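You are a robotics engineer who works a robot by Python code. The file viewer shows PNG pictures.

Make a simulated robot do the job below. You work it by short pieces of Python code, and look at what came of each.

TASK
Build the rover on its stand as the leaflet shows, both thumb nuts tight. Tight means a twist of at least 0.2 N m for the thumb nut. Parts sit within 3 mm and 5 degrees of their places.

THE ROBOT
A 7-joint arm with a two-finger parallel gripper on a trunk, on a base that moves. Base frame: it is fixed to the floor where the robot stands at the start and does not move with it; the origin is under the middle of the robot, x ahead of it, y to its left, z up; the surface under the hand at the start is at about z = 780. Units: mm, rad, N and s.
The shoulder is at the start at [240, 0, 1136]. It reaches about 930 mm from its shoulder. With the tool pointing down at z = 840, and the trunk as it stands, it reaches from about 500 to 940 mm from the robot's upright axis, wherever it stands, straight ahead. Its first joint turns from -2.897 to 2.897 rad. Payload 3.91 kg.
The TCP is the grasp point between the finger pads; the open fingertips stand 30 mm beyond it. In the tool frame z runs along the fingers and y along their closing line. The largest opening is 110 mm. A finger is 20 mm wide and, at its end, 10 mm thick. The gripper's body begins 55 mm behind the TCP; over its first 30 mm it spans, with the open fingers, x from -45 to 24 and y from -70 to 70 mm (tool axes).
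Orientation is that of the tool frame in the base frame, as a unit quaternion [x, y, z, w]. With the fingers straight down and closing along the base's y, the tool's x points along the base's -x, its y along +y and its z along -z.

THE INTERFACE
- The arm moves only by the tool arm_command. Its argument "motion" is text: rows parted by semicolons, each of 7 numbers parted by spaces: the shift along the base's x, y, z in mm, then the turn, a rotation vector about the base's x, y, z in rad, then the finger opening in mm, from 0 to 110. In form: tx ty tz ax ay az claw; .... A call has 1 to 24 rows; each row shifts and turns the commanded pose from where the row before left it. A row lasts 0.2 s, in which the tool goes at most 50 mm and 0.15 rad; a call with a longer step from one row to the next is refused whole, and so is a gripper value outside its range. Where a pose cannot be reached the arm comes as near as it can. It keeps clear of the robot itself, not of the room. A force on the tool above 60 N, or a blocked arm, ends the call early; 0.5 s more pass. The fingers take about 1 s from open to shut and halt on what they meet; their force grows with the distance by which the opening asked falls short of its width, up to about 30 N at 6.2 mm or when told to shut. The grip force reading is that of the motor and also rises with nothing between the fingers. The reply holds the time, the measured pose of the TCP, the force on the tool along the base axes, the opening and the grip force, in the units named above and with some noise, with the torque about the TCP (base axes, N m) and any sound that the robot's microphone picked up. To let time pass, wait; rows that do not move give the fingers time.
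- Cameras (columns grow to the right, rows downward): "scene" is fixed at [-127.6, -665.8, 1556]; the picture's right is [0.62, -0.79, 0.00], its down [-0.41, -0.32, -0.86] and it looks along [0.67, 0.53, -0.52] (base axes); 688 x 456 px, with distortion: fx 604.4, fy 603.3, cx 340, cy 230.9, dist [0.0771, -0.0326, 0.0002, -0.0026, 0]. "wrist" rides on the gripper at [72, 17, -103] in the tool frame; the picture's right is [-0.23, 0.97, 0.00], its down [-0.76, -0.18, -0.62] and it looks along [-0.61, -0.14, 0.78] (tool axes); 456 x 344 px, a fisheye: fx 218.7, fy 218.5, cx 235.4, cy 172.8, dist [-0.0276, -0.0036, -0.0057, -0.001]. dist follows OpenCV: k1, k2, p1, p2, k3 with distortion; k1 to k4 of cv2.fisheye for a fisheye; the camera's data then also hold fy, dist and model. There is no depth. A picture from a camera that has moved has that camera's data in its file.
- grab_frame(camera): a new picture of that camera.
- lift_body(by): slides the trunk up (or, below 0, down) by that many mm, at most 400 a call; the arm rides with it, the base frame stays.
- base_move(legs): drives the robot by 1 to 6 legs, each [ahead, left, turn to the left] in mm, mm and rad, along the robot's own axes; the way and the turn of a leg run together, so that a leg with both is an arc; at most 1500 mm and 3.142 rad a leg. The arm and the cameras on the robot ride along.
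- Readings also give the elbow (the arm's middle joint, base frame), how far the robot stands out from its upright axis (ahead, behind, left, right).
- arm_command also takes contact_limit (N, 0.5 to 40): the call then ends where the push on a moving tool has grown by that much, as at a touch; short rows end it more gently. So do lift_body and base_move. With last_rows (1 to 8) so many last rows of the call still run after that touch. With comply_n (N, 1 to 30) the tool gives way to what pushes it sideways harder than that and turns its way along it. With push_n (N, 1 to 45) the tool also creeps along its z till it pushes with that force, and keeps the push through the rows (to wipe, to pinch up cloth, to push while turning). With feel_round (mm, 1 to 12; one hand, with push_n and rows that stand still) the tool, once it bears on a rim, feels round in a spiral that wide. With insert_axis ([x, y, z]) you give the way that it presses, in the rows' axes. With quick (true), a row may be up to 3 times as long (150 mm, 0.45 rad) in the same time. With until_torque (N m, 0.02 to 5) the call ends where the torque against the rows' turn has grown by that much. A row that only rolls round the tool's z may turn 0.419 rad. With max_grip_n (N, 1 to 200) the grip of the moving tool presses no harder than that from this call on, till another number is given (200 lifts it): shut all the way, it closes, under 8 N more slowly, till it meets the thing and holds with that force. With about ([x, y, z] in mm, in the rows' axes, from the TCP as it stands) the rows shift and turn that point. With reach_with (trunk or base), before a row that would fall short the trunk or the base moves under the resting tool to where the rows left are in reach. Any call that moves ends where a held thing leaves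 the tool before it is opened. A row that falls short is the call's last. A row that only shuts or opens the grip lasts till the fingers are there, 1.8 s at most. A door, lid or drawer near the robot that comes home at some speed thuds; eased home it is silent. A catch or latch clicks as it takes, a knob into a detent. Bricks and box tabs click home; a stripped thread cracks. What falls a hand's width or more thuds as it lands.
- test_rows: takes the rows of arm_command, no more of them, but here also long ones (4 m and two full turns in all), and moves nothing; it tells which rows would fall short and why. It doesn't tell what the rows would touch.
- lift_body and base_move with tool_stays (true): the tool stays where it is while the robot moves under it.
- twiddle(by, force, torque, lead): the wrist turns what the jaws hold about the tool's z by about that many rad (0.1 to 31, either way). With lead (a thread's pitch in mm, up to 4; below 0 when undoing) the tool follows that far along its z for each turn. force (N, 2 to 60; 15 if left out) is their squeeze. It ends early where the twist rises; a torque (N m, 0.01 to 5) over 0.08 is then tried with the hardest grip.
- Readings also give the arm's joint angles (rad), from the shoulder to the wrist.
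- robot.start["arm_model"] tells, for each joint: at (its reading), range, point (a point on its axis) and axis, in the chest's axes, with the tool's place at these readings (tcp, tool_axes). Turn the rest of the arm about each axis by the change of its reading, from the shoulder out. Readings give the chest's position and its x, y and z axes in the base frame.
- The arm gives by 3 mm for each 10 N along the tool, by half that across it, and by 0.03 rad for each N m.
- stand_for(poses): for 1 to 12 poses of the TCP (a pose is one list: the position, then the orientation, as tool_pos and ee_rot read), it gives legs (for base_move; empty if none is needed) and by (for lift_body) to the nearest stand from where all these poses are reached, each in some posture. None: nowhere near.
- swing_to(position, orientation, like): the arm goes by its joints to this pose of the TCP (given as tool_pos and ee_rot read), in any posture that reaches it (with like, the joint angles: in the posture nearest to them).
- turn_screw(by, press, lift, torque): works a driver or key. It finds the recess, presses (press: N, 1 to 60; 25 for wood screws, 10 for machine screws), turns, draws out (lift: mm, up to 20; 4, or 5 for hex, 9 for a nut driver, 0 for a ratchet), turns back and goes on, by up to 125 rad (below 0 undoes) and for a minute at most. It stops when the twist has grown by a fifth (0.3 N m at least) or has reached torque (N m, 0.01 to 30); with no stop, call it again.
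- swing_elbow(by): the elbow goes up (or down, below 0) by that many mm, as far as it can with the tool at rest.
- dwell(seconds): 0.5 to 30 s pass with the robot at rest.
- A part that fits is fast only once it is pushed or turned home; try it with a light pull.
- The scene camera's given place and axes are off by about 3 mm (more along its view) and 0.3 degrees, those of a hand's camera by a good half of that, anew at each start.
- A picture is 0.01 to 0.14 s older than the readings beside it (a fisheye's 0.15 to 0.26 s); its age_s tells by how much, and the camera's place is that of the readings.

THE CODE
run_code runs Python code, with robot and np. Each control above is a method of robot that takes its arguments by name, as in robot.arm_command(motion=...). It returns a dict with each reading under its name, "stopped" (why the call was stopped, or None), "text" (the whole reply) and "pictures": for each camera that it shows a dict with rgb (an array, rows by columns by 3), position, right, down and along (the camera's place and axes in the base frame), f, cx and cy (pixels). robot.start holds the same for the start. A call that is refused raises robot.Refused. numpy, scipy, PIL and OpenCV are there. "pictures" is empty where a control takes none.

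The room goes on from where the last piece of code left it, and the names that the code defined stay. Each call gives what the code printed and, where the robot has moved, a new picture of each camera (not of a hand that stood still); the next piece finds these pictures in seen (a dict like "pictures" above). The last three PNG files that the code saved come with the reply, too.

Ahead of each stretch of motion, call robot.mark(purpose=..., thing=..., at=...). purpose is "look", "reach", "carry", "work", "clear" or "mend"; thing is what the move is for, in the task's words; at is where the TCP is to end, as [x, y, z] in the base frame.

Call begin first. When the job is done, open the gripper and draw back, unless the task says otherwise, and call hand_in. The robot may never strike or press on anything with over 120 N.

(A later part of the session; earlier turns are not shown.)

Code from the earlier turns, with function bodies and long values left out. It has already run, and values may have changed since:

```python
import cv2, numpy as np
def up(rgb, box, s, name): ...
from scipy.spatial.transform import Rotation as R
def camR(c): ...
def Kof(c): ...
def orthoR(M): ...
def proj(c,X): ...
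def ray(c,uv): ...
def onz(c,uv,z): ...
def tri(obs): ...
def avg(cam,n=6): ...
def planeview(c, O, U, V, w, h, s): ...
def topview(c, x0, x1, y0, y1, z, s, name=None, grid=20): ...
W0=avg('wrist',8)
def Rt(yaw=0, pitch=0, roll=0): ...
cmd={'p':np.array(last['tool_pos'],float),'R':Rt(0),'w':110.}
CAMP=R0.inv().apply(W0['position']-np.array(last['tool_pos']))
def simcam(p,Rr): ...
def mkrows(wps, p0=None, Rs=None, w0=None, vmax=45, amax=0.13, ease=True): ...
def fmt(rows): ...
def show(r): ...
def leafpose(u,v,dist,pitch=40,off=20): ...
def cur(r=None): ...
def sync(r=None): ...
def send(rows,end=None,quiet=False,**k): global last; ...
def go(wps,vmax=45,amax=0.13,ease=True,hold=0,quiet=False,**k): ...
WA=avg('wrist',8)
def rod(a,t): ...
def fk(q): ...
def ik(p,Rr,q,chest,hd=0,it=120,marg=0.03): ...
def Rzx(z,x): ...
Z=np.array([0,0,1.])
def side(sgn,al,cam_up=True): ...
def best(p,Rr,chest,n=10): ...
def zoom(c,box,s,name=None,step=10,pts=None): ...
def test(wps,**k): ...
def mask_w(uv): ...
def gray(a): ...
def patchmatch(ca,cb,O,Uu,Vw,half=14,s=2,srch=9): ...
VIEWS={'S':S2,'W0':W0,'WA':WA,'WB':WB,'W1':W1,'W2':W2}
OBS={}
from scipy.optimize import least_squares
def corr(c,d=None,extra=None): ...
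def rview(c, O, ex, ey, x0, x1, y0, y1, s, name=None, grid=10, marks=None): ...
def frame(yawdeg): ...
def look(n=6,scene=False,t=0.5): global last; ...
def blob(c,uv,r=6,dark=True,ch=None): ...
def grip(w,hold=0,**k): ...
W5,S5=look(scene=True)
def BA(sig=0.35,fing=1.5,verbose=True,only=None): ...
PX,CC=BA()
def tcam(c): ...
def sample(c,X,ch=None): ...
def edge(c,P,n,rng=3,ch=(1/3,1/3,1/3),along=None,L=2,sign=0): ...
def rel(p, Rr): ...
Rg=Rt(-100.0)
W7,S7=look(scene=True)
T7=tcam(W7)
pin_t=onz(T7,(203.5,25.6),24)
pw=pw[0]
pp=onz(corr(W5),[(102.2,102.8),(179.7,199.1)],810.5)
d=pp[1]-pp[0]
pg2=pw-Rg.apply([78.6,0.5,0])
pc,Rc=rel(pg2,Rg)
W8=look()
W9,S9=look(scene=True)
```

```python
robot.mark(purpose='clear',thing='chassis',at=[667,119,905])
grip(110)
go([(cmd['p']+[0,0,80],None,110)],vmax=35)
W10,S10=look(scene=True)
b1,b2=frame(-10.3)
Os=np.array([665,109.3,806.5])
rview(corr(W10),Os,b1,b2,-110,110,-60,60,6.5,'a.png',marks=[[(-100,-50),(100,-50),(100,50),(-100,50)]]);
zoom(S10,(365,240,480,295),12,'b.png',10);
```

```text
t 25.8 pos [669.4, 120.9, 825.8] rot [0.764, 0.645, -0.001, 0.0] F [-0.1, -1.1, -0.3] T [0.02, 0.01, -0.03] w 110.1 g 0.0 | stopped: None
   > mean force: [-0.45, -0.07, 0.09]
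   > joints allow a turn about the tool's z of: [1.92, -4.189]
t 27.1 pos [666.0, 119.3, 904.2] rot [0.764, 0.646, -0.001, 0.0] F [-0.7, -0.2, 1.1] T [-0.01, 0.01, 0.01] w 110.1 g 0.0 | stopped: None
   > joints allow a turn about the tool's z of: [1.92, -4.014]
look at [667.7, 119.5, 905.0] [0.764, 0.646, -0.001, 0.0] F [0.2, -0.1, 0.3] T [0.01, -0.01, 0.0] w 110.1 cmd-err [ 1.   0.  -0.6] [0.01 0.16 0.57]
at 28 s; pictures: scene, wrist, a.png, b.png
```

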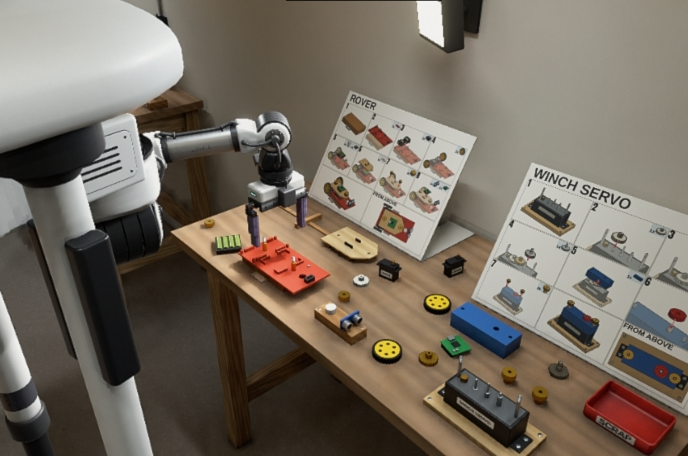

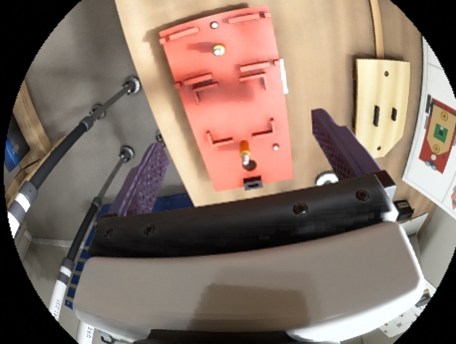

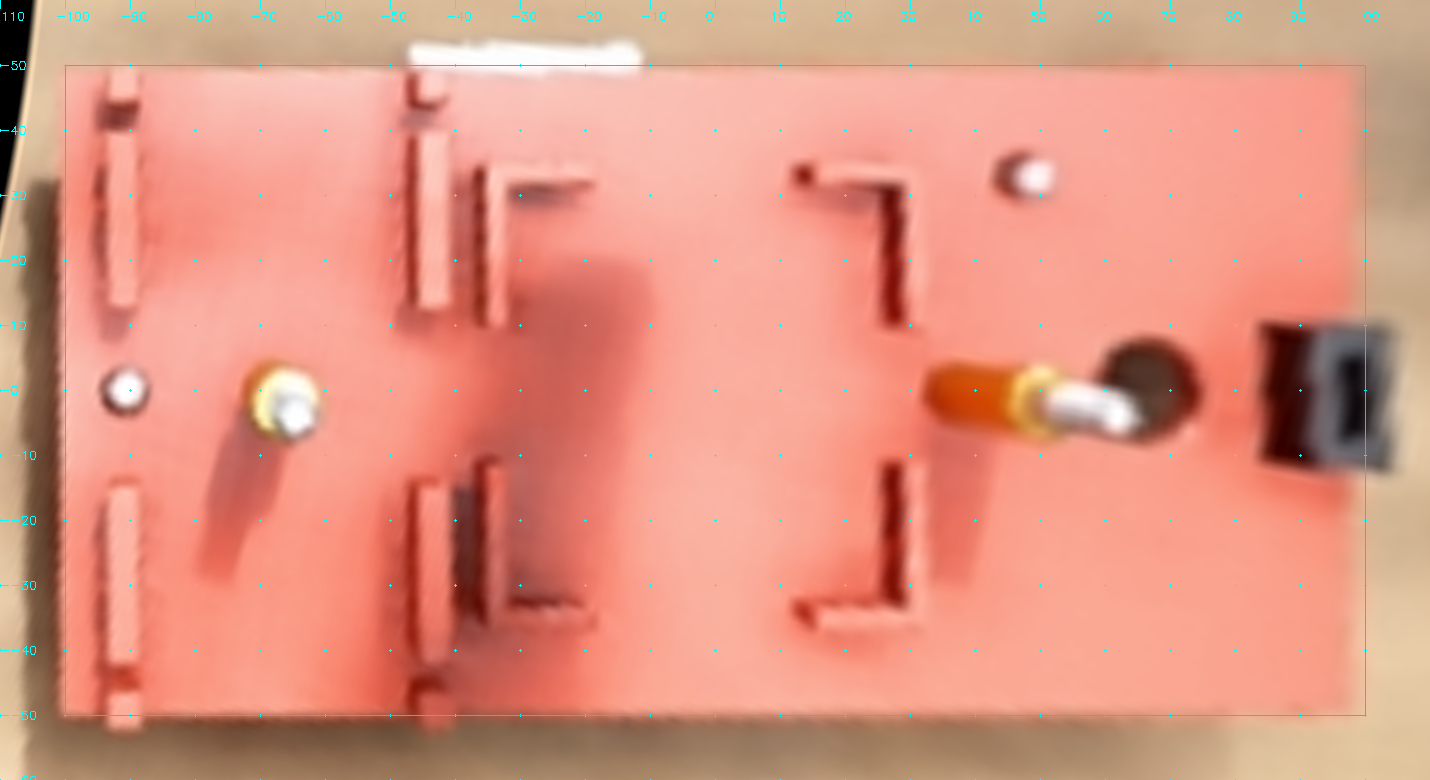

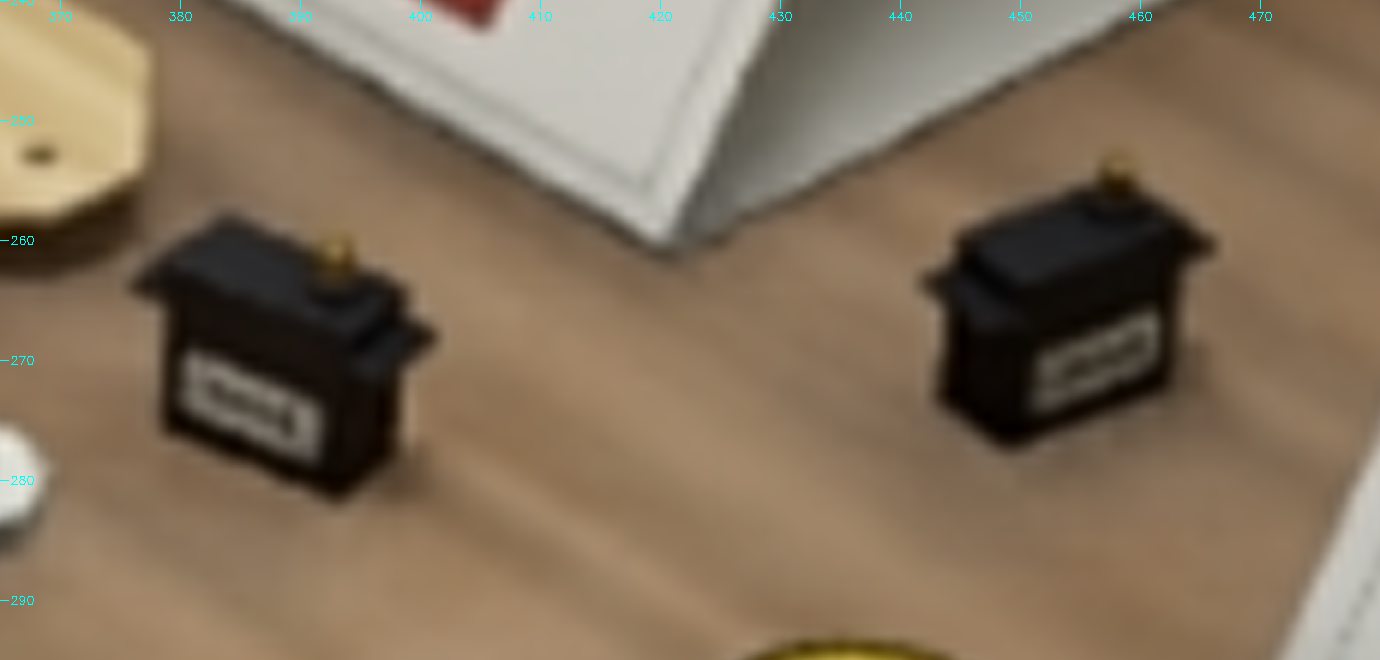

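```python
for i in range(3):
    last=robot.dwell(seconds=0.5); print(last['time'],last['tool_pos'],last['ee_rot'],last['joint angles'],last['chest position'],last['robot x, y, heading'],last['elbow'])
cs=corr(S10)
print('servo1 bottom',onz(cs,[(378.5,275.8),(393,282),(398.3,277.5)],780))
print('servo2 bottom',onz(cs,[(443,273.2),(449,277.5),(462.6,271.8)],780))
print('leaflets',onz(cs,[(420.8,261.5),(471.5,297.5),(475,233)],780))
print('tabs1',onz(cs,[(375.5,264),(401.7,268)],809),'tabs2',onz(cs,[(441.5,263.6),(466.6,260.4)],809))
topview(cs,720,980,-300,30,780,4,'a.png',20)
zoom(WA,(55,0,125,60),14,'b.png',10);
```

```text
28.1 [667.7, 119.5, 904.9] [0.764, 0.646, -0.001, 0.0] [-1.283, 1.386, 1.541, 2.011, -1.415, -1.676, 1.021] [140.8, 0.5, 1143.1] [-1.7, -1.3, 0.004] [376.4, 328.5, 1079.0]
28.6 [667.7, 119.5, 904.9] [0.764, 0.646, -0.001, 0.0] [-1.283, 1.386, 1.541, 2.011, -1.415, -1.676, 1.021] [140.8, 0.5, 1143.1] [-1.7, -1.3, 0.004] [376.4, 328.5, 1079.0]
29.1 [667.7, 119.5, 904.9] [0.764, 0.646, -0.001, 0.0] [-1.283, 1.386, 1.541, 2.011, -1.415, -1.676, 1.021] [140.8, 0.5, 1143.1] [-1.7, -1.3, 0.004] [376.4, 328.5, 1079.0]
servo1 bottom [[ 783.06  -63.21  780.  ]
 [ 783.55 -101.16  780.  ]
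 [ 804.73 -100.92  780.  ]]
servo2 bottom [[ 879.94 -169.39  780.  ]
 [ 873.75 -187.86  780.  ]
 [ 911.71 -200.68  780.  ]]
leaflets [[ 889.15 -106.55  780.  ]
 [ 839.62 -259.97  780.  ]
 [1079.17 -144.72  780.  ]]
tabs1 [[ 781.26  -55.24  809.  ]
 [ 803.83 -108.46  809.  ]] tabs2 [[ 872.01 -167.23  809.  ]
 [ 917.24 -204.06  809.  ]]
at 29 s; pictures: scene, wrist, a.png, b.png
```

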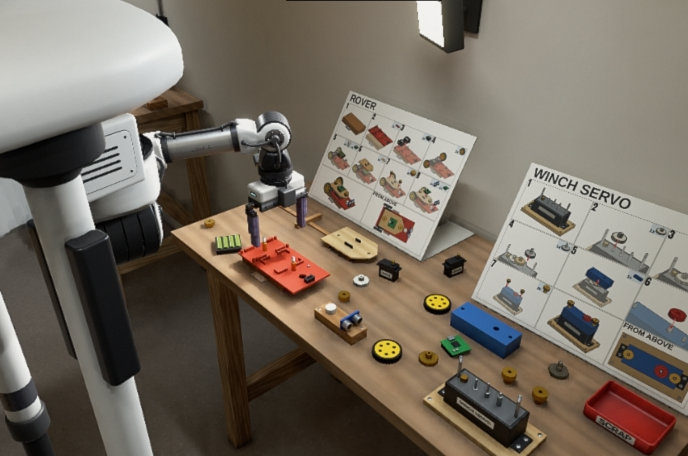

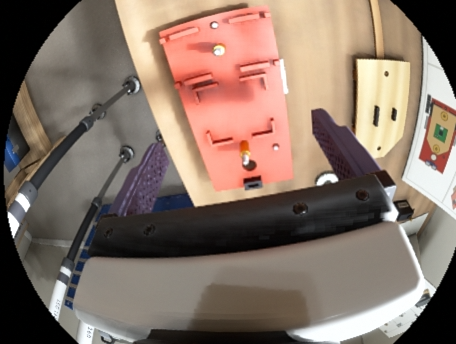

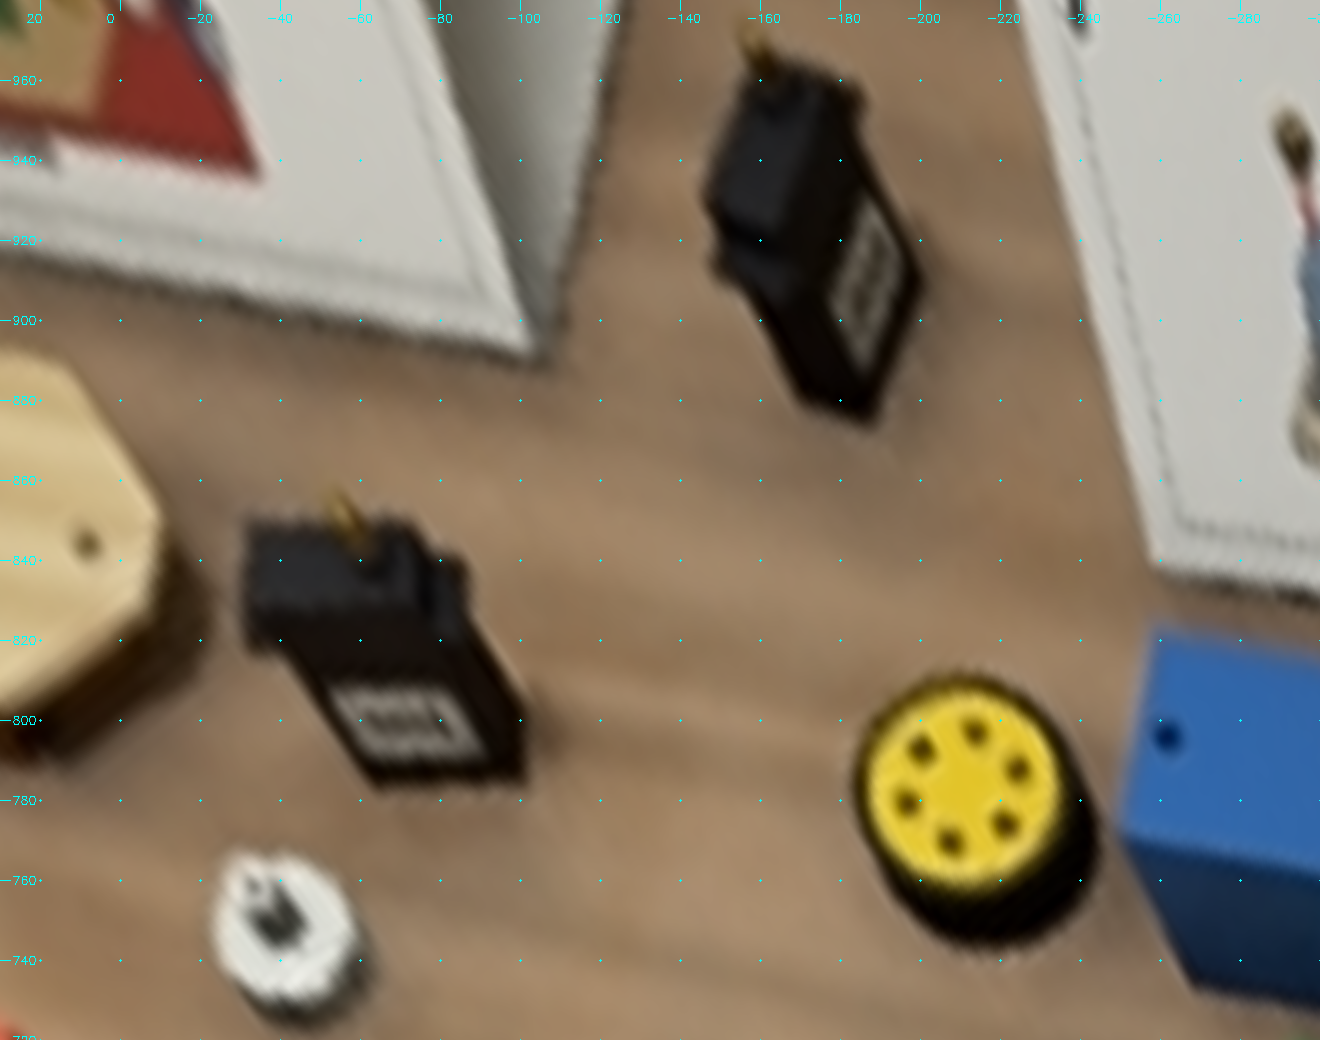

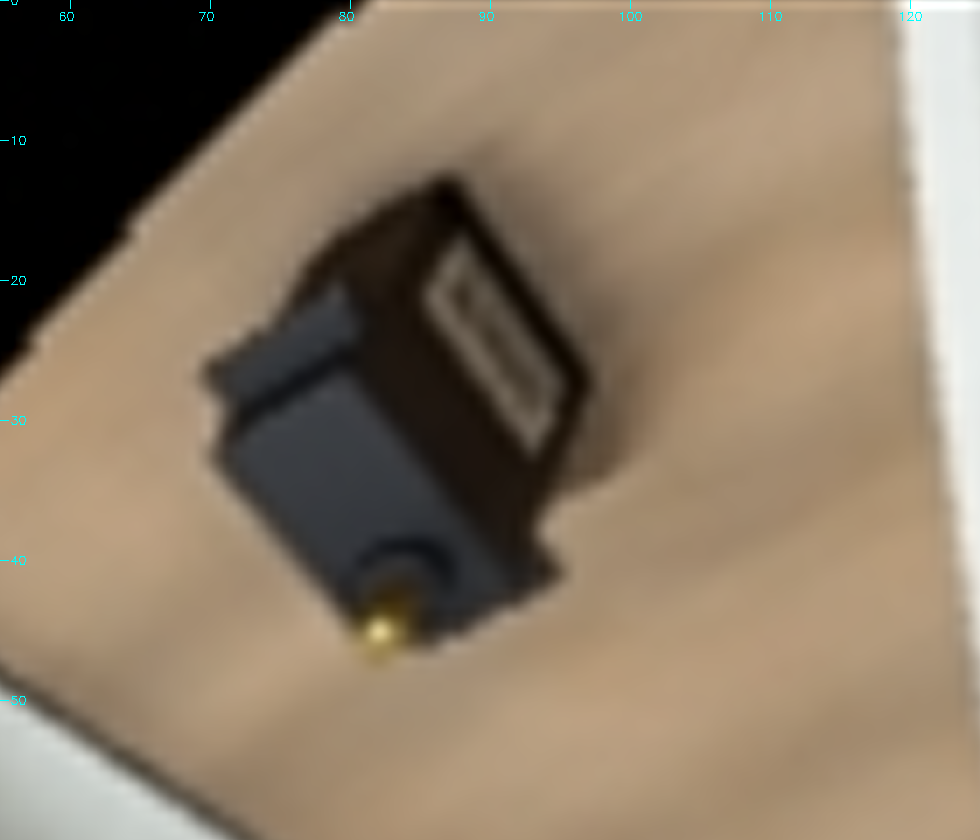

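```python
Os=np.array([665.0,109.6,806.0]); b1,b2=frame(-10.3)
def servo_grasp(c,yaw,beta=45,cw=0,ch=25):
    # c: servo bottom centre; hand comes from the side opposite to heading yaw, camera low
    Rr=Rt(yaw,beta); f=np.array([np.cos(np.radians(yaw)),np.sin(np.radians(yaw)),0])
    tip=np.array(c,float)-f*cw+Z*ch
    return tip-Rr.apply([0,0,30]),Rr
def pocket(sgn,beta=45,cw=0,ch=25):
    tip=Os-67*b1+sgn*(13.3+ch)*b2+Z*(10+cw)
    Rr=Rt(-10.3 if sgn>0 else 169.7,-(90-beta))
    return tip-Rr.apply([0,0,30]),Rr
sv1=np.array([793.8,-82,780])
pg,Rg=servo_grasp(sv1,0.5); pn,Rn=pocket(-1); pf,Rf=pocket(1)
print(pg,pn,pf)
zt=Rg.apply([0,0,1])
for sg in (1,-1):
    Rm=Rg*R.from_rotvec([0,0,sg*np.pi/2])
    test([([740,-60,905],Rt(0,15),80),(pg-zt*45,Rg,70),(pg,None,70),(pg+[0,0,80],None,50),((pg+pn)/2+[0,0,90],Rm,50),(pn+[0,0,60],Rn,50),(pn,None,50)])
```

```text
[772.59 -82.19 826.21] [618.43 186.16 837.21] [735.53 164.88 837.21]
every row is in reach
every row is in reach
at 29 s; pictures: scene, wrist
```

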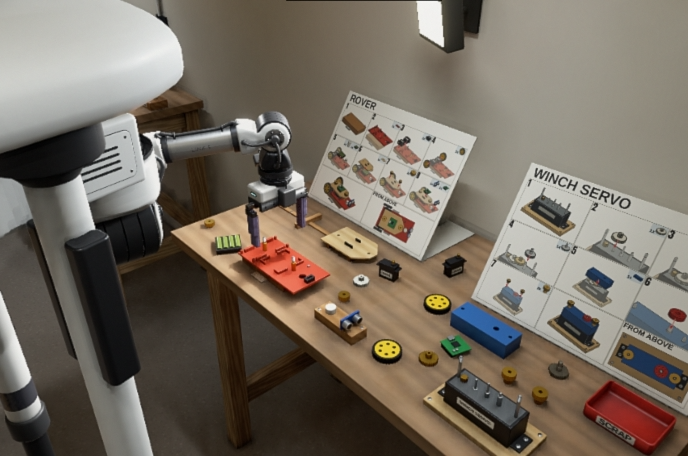

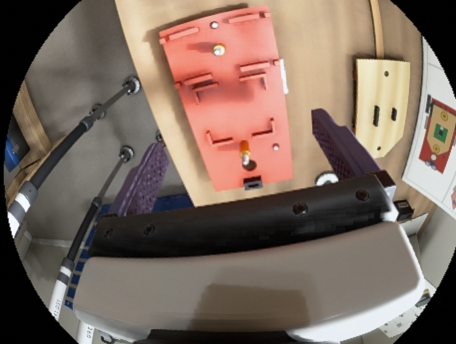

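```python
robot.mark(purpose='reach',thing='servo',at=[float(v) for v in pg])
go([([700,20,925],Rt(-50,5),100),([758,-80,885],Rt(0,18),76)])
W11=look()
print(last['joint angles'],last['elbow'])
zoom(W11,(100,0,380,215),5,'a.png',20)
zoom(W11,(185,75,285,165),12,'b.png',10);
```

```text
t 32.9 pos [757.2, -78.6, 883.3] rot [-0.003, 0.988, -0.005, 0.156] F [-0.7, -0.6, -0.7] T [-0.02, 0.0, 0.01] w 80.4 g 0.0 | stopped: None
   > joints allow a turn about the tool's z of: [4.189, -2.269]
look at [757.2, -78.7, 883.2] [-0.004, 0.988, -0.005, 0.156] F [-0.4, 0.6, -0.1] T [0.0, -0.01, 0.0] w 76.5 cmd-err [-0.8  1.3 -1.8] [-0.64  0.05  0.36]
[-0.808, 1.21, 1.471, 1.943, -0.991, -1.627, -1.054] [498.1, 220.6, 1009.2]
at 33 s; pictures: scene, wrist, a.png, b.png
```

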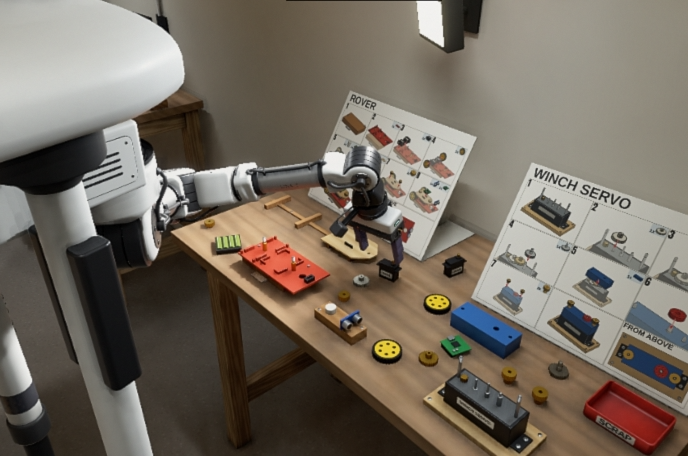

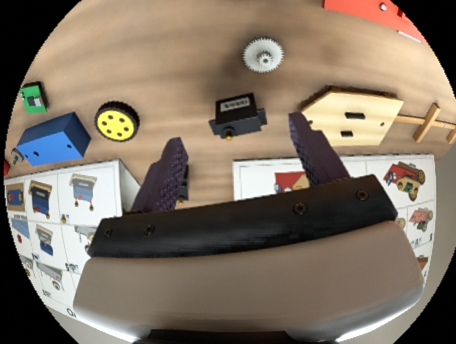

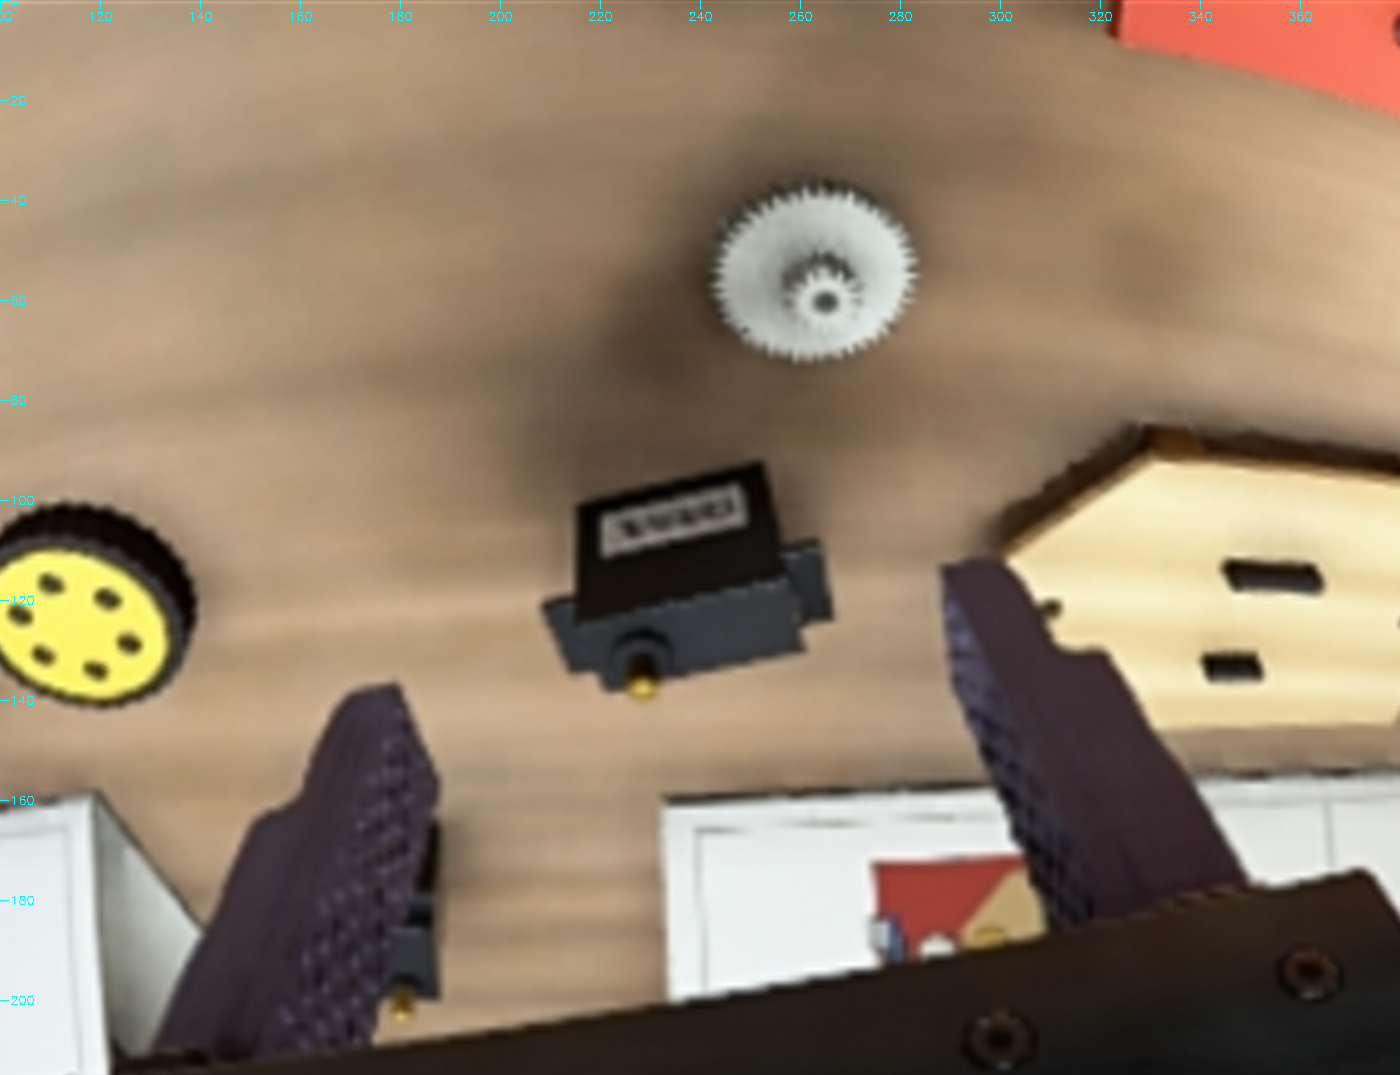

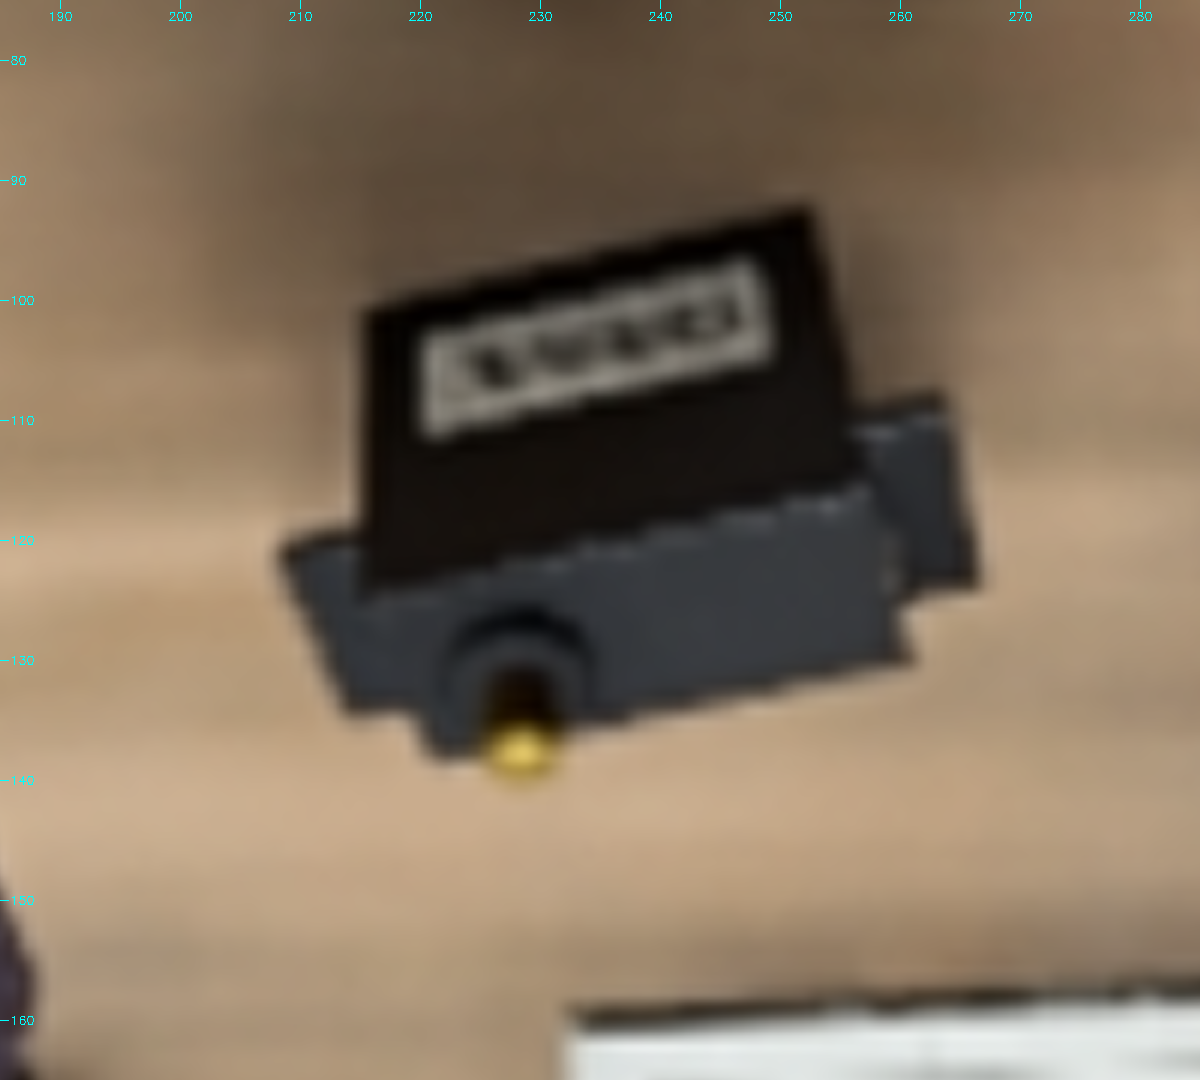

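```python
def svpts(P,keys):
    L,Wd,H,h1,h2,Lt,ls,Hs=P
    D={'b++':(L,Wd,0),'b-+':(-L,Wd,0),'b+-':(L,-Wd,0),'b--':(-L,-Wd,0),'t++':(L,Wd,H),'t-+':(-L,Wd,H),'t--':(-L,-Wd,H),'t+-':(L,-Wd,H),'sh':(ls,0,Hs)}
    for a in '+-':
        for b in '+-':
            D['u'+a+b]=(Lt*int(a+'1'),Wd*int(b+'1'),h1); D['v'+a+b]=(Lt*int(a+'1'),Wd*int(b+'1'),h2)
    return np.array([D[k] for k in keys],float)
# servo axes: l (to the shaft end), w = l x h, h
def svworld(x,pts):
    l=np.array([np.cos(x[3]),np.sin(x[3]),0]); w=np.cross(l,Z)
    return x[:3]+pts[:,:1]*l+pts[:,1:2]*w+pts[:,2:]*Z
o11={'b++':(215.0,100.8),'b-+':(252.7,91.9),'t++':(215.2,124.6),'t-+':(257.7,115.3),'t--':(261.3,130.1),'t+-':(220.8,138.6),'u-+':(263.8,107.5),'v--':(266.7,123.9),'u++':(207.9,120.4),'v+-':(213.8,134.7),'sh':(228.5,137.7)}
oS={'b-+':(378.5,275.8),'b++':(393,282),'b+-':(398.3,277.5),'sh':(393.2,260.8),'t--':(383.8,257.6),'v+-':(401.7,267.7),'v-+':(375.5,263.7)}
def f(x):
    r=[]
    for c,o in ((corr(W11),o11),(corr(S10),oS)):
        r.append((proj(c,svworld(x[:4],svpts(x[4:],o.keys())))-np.array(list(o.values()))).ravel())
    r.append([(x[8]-x[7]-2.5)*1.0]); return np.concatenate(r)
s=least_squares(f,[793.8,-82,780,-np.pi/2,20,10,37,27,29.5,27,10,46]); print(s.x,np.degrees(s.x[3]),s.fun.round(1))
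```

```text
[796.86 -80.3  778.13  -1.54  19.76   9.67  37.03  27.93  30.08  26.8   10.03  47.13] -88.35558665717599 [ 0.1 -0.4  0.1 -0.1 -0.3  0.2 -0.1  0.1 -0.3 -0.1  0.2 -0.2  0.  -0.   0.4 -0.3 -0.1 -0.5  0.3  0.1 -0.1 -0.3  0.  -0.4  0.7 -0.3  0.1  0.   0.1 -0.6  0.1
 -0.1  0.2 -0.4  0.8 -0.7 -0.4]
at 33 s; pictures: none, as the robot has not moved
```

```python
print('caster',tri([(corr(S10),(330.8,306.7)),(corr(W0),(351.7,85.2)),(CC['W1'],(84.3,179.3))]))
print('sensor near',tri([(corr(S10),(341,320.3)),(corr(W0),(329.5,71.3)),(CC['W1'],(77.5,196.5))]))
print('sensor far',tri([(corr(S10),(358.8,310.5)),(corr(W0),(328,96)),(CC['W1'],(92,201))]))
sv1=np.array([796.6,-80.4,779]); 
pg,Rg=servo_grasp(sv1,1.6); zt=Rg.apply([0,0,1])
print('camera at grasp',pg+Rg.apply(CAMP))
go([(pg-zt*28,Rg,70)],vmax=25,amax=0.1)
W12,S12=look(scene=True)
print(last['joint angles'],last['elbow'])
SVP=[20,10,37,27.7,30.2,27,10,47]
ks=['b++','b-+','t++','t-+','u-+','u++','sh']
zoom(W12,(185,70,295,170),11,'a.png',10,proj(corr(W12),svworld(s.x[:4],svpts(SVP,ks))));
zoom(S12,(290,200,430,350),7,'b.png',10);
```

```text
caster (array([603.96, -71.79, 809.08]), [0.86, 0.85, 1.67])
sensor near (array([ 570.16, -124.62,  823.97]), [0.14, 1.03, 1.0])
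sensor far (array([ 614.65, -131.23,  823.69]), [1.82, 1.54, 1.63])
camera at grasp [650.93 -66.95 847.99]
t 35.6 pos [758.0, -80.7, 843.0] rot [-0.014, 0.924, 0.0, 0.382] F [0.3, 0.0, 0.2] T [0.0, -0.01, 0.01] w 69.3 g 0.1 | stopped: None
   > joints allow a turn about the tool's z of: [5.411, -2.618]
look at [757.9, -80.7, 843.0] [-0.014, 0.924, 0.0, 0.382] F [-0.1, -0.3, 0.0] T [0.0, -0.01, 0.02] w 69.3 cmd-err [ 2.3   0.85 -2.01] [-0.61  0.07 -0.12]
[-0.955, 1.115, 1.752, 2.138, -0.358, -1.398, -1.26] [452.5, 242.1, 970.6]
at 36 s; pictures: scene, wrist, a.png, b.png
```

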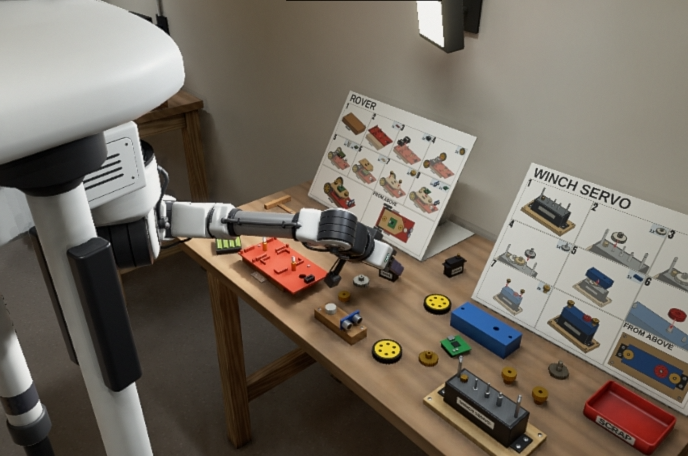

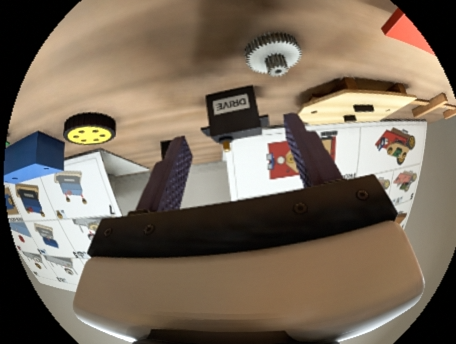

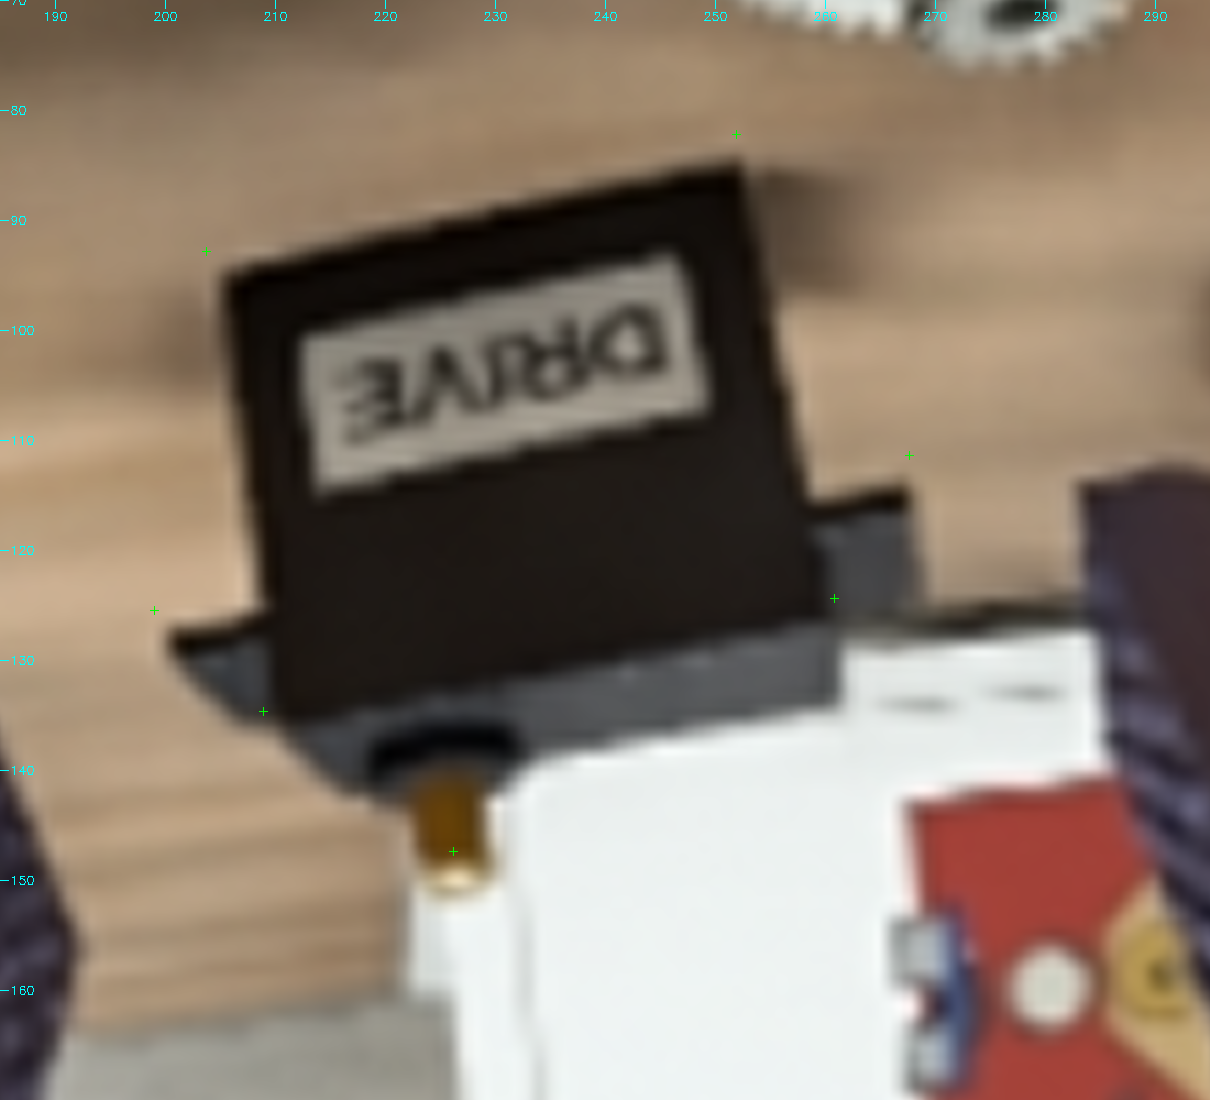

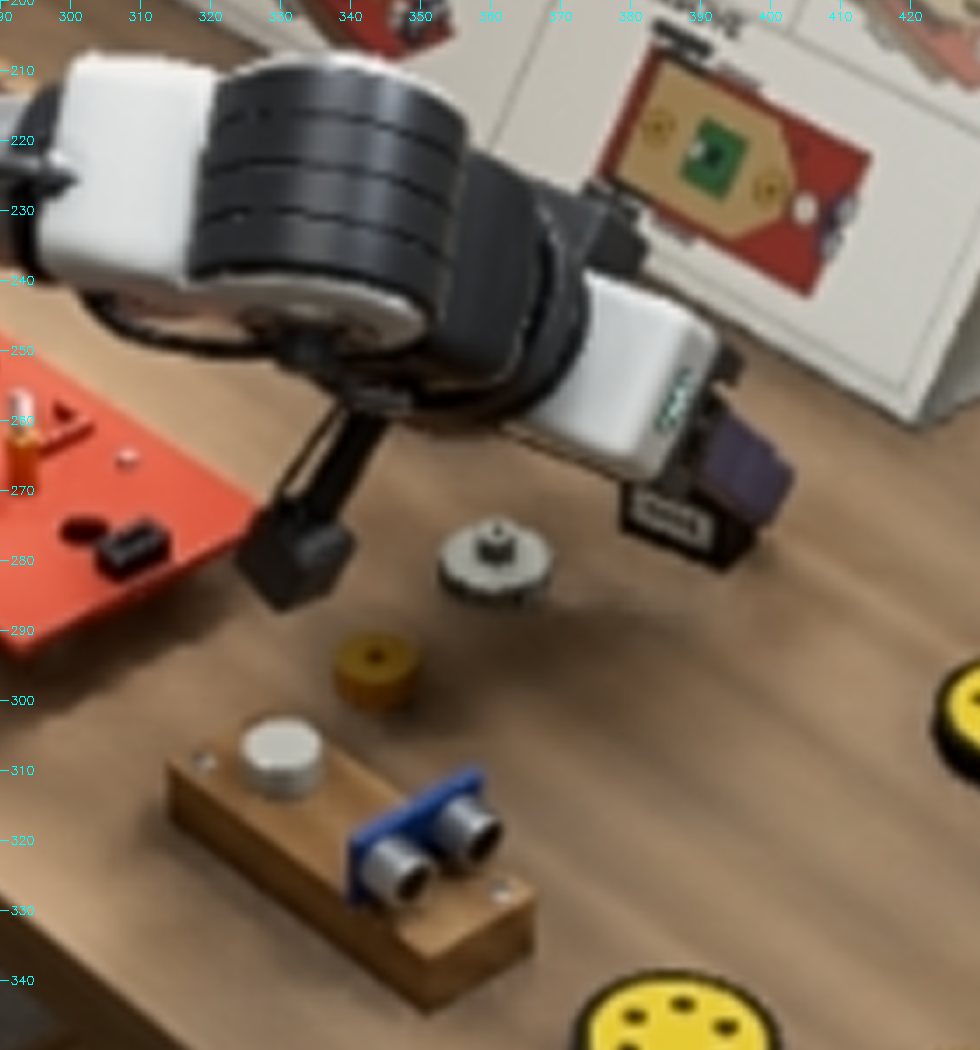

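```python
o12={'b++':(205.0,94.7),'b-+':(252.6,84.5),'t++':(210.2,136.1),'t-+':(260.3,126.0),'t--':(261.6,134.2),'u-+':(267.7,113.9),'u++':(200.0,127.5),'sh':(226.2,149.9)}
VIEWS.update({'W11':W11,'W12':W12,'W10':W10})
for k in o11:
    o={'W11':o11[k]}
    if k in o12: o['W12']=o12[k]
    if k in oS: o['S']=oS[k]
    OBS['sv_'+k]=o
for i,(a,b) in enumerate(zip([(220,102.8),(248.1,96.3),(249.6,104.8),(220.2,111.8)],[(212.2,100.5),(246.8,92.9),(249.5,107.3),(213.6,115.2)])): OBS['sv_l%d'%i]={'W11':a,'W12':b}
OBS['gear']={'W11':blob(W11,(265.2,60.2),3.5),'W12':(277.7,71.0),'S':(360.9,275.8)}
OBS['dk_hf']['W11']=(310,121.6)
for n in ('W10','W11'):
    for k in ('dk_hr','dk_hf'):
        uv=proj(corr(VIEWS[n]),PX[k])[0]
        print(n,k,uv,blob(VIEWS[n],uv,4))
zoom(W10,(345,50,425,165),9,'a.png',10,proj(corr(W10),[PX[k] for k in ('dk_hr','dk_hf','dk_nr','dk_fr')]));
zoom(W11,(295,75,415,155),10,'b.png',10,proj(corr(W11),[PX[k] for k in ('dk_hr','dk_hf','dk_nr','dk_fr')]));
```

```text
W10 dk_hr [384.89  73.76] [386.1   73.38]
W10 dk_hf [377.37 148.66] [378.61 147.95]
W11 dk_hr [382.38 122.61] [381.85 123.75]
W11 dk_hf [310.03 120.49] [307.12 123.91]
at 36 s; pictures: a.png, b.png
```

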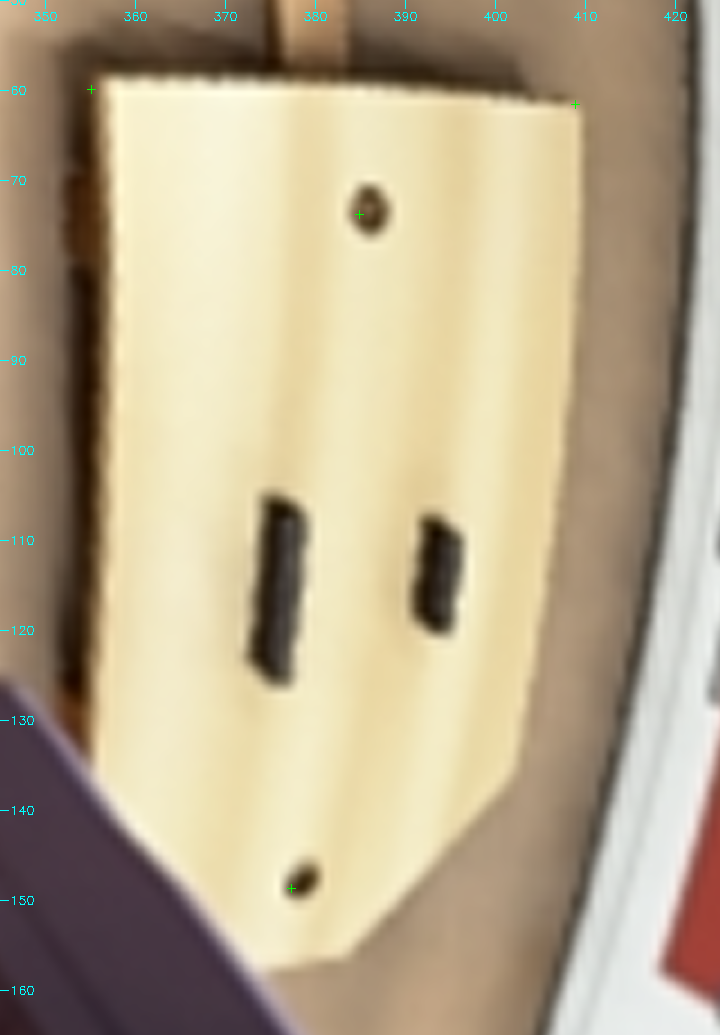

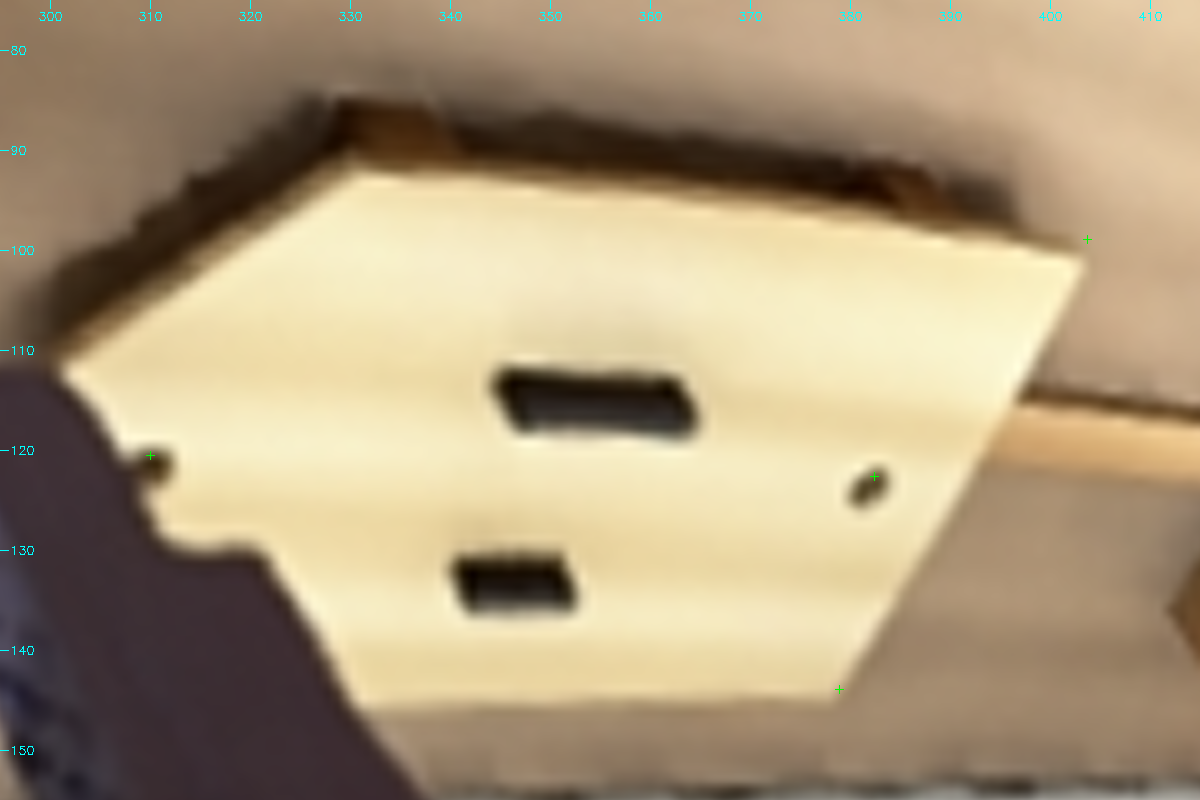

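```python
OBS['dk_hr'].update({'W10':(386.1,73.38),'W11':(381.85,123.75)}); OBS['dk_hf'].update({'W10':(378.61,147.95),'W11':(310.2,121.7)})
OBS['dk_nr'].update({'W10':(356.3,58.7),'W11':(403.7,101.0)}); OBS['dk_fr'].update({'W10':(409.7,61.8),'W11':(378.6,145.0)})
OBS['dk_ff']={'W10':(402.5,135.8),'W1':(203.8,171.7),'S':(377.4,244.6)}
OBS['dk_nf']={'W11':(330.7,92.2),'S':(349.5,257)}
VIEWS['W7']=W7; OBS['pin_r']['W7']=(203.5,25.6)
uv=proj(corr(W10),[[680.7,197.8,810],[687.6,57,810]]); print(uv,blob(W10,uv[0],3.5,False),blob(W10,uv[1],3.5,False))
OBS['pin_r']['W10']=blob(W10,uv[0],3.5,False); OBS['pin_f']['W10']=blob(W10,uv[1],3.5,False)
PX,CC=BA(only=('sv','dk','pin','ch_h','st'))
def f(x):
    r=[]
    for c,o in ((corr(W11),o11),(corr(W12),o12),(corr(S10),oS)):
        r.append((proj(c,svworld(x[:4],svpts(x[4:],o.keys())))-np.array(list(o.values()))).ravel())
    r.append([(x[8]-x[7]-2.5)*1.0]); return np.concatenate(r)
s=least_squares(f,[793.8,-82,780,-np.pi/2,20,10,37,27,29.5,27,10,46]); print(s.x,np.degrees(s.x[3]),s.fun.round(1))
```

```text
[[213.48  25.64]
 [274.63 148.21]] [214.43  24.92] [275.62 148.  ]
w [ 0.35 -0.05 -2.28] [-0.35  0.07  0.22] sd [0.42 0.45 0.61] [0.12 0.07 0.08]
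s [0.28 3.23 7.44] [ 0.03  0.08 -0.18]
S 38 rms 0.27 worst dk_nf [ 1.2  -0.11] 
W0 14 rms 0.31 worst pin_r [0.24 1.05] [ 0.04  0.13  0.02 -0.21 -0.03  0.3 ]
WA 33 rms 0.03 worst L35 [ 0.02 -0.08] [ 0.49 -0.24 -0.54  0.24  0.19 -0.8 ]
WB 26 rms 0.03 worst L30 [-0.02 -0.07] [-0.25  0.3  -0.26 -0.01  0.49  0.12]
W1 23 rms 0.14 worst ch_ff [-0.39 -0.13] [-0.01  0.18 -1.79 -0.18  0.23  0.51]
W2 16 rms 0.16 worst ch_sr [0.17 0.55] [ 0.24  0.2   0.06 -0.14  0.16  0.  ]
W3 7 rms 0.09 worst ch_nr [ 0.2  -0.09] [-0.02 -0.3  -0.05  0.09  0.03  0.  ]
W5 3 rms 0.19 worst pin_r [-0.07 -0.35] [ 0.02 -0.04 -0.05  0.06  0.   -0.02]
W11 19 rms 0.19 worst dk_nr [ 0.12 -0.57] [-0.02  0.04 -0.05  0.    0.19 -0.12]
W12 13 rms 0.13 worst sv_b-+ [-0.37 -0.04] [ 0.09 -0.14 -0.12  0.13  0.06 -0.05]
W10 7 rms 0.21 worst pin_r [-0.37 -0.01] [-0.82  0.05  0.03 -0.03 -0.47 -0.02]
W7 1 rms 0.20 worst pin_r [0.22 0.18] [ 0.21  0.1   0.11 -0.09  0.09  0.06]
ch_hr [893.49 356.69 799.19]
ch_hf [900.12 215.77 798.4 ]
dk_nr [806.39 123.05 796.77]
dk_fr [889.33 107.87 797.14]
dk_hr [844.71  98.58 796.92]
dk_hf [825.03  -4.28 797.05]
st_nf [614.16  62.81 802.67]
st_ff [695.56  48.68 802.55]
st_nr [640.93 214.83 801.61]
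st_fr [723.68 200.48 802.42]
st_nfb [612.79  62.89 782.49]
pin_f [688.05  57.49 811.25]
pin_r [681.22 198.67 811.  ]
sv_b++ [786.51 -99.17 780.52]
sv_b-+ [785.37 -60.02 780.62]
sv_t++ [786.46 -99.12 816.77]
sv_t-+ [785.5  -60.36 816.63]
sv_t-- [804.13 -59.87 817.79]
sv_u-+ [784.77 -53.28 808.37]
sv_u++ [ 787.43 -106.55  807.73]
sv_v+- [ 805.69 -106.2   810.15]
sv_sh [795.71 -89.74 827.49]
sv_l0 [785.   -93.66 788.05]
sv_l1 [784.11 -65.59 788.03]
sv_l2 [785.25 -65.69 800.23]
sv_l3 [786.39 -94.24 800.38]
dk_ff [869.66   1.46 796.73]
dk_nf [784.55  15.21 799.7 ]
[795.28 -79.6  781.07  -1.55  19.46   9.77  36.19  27.34  29.42  26.51  10.19  46.61] -88.68706827681406 [ 0.2 -0.2 -0.   0.2 -0.2  0.1 -0.2  0.2 -0.5  0.2  0.3 -0.1  0.   0.2  0.3  0.1 -0.1 -0.5  0.4  0.3 -0.3  0.2 -0.3  0.2 -0.6  0.1 -0.2  0.2  0.5  0.3  0.3
 -0.8  0.1 -0.2 -0.1  0.   0.2 -0.2 -0.4 -0.2  0.1 -0.1 -0.4  0.2 -0.2 -0.2 -0.1  0.4 -0.3  0.   0.4 -0.2 -0.4]
at 36 s; pictures: none, as the robot has not moved
```

```python
sv1=np.array([795.3,-79.6,780.6]); pg,Rg=servo_grasp(sv1,1.3)
pc,Rc=rel(pg,Rg)
go([(pc,Rc,66)],vmax=10)
W13=look()
print('err',cur()[0]-pg,np.degrees((cur()[1]*Rg.inv()).as_rotvec()))
zoom(W13,(175,85,305,195),10,'a.png',10,proj(corr(W13),svworld(s.x[:4],svpts(s.x[4:],ks))));
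```

```text
t 37.2 pos [772.8, -78.9, 827.7] rot [-0.012, 0.924, 0.006, 0.382] F [0.3, -0.6, -0.1] T [0.04, -0.04, -0.03] w 66.5 g 0.0 | stopped: None
   > joints allow a turn about the tool's z of: [5.411, -2.618]
look at [772.6, -78.9, 827.9] [-0.012, 0.924, 0.006, 0.382] F [-0.4, 0.0, -0.2] T [-0.02, -0.03, -0.01] w 66.5 cmd-err [ 0.8   2.03 -0.93] [-0.51  0.15  0.12]
err [-1.49  1.18  1.09] [0.11 0.08 0.23]
at 38 s; pictures: scene, wrist, a.png
```

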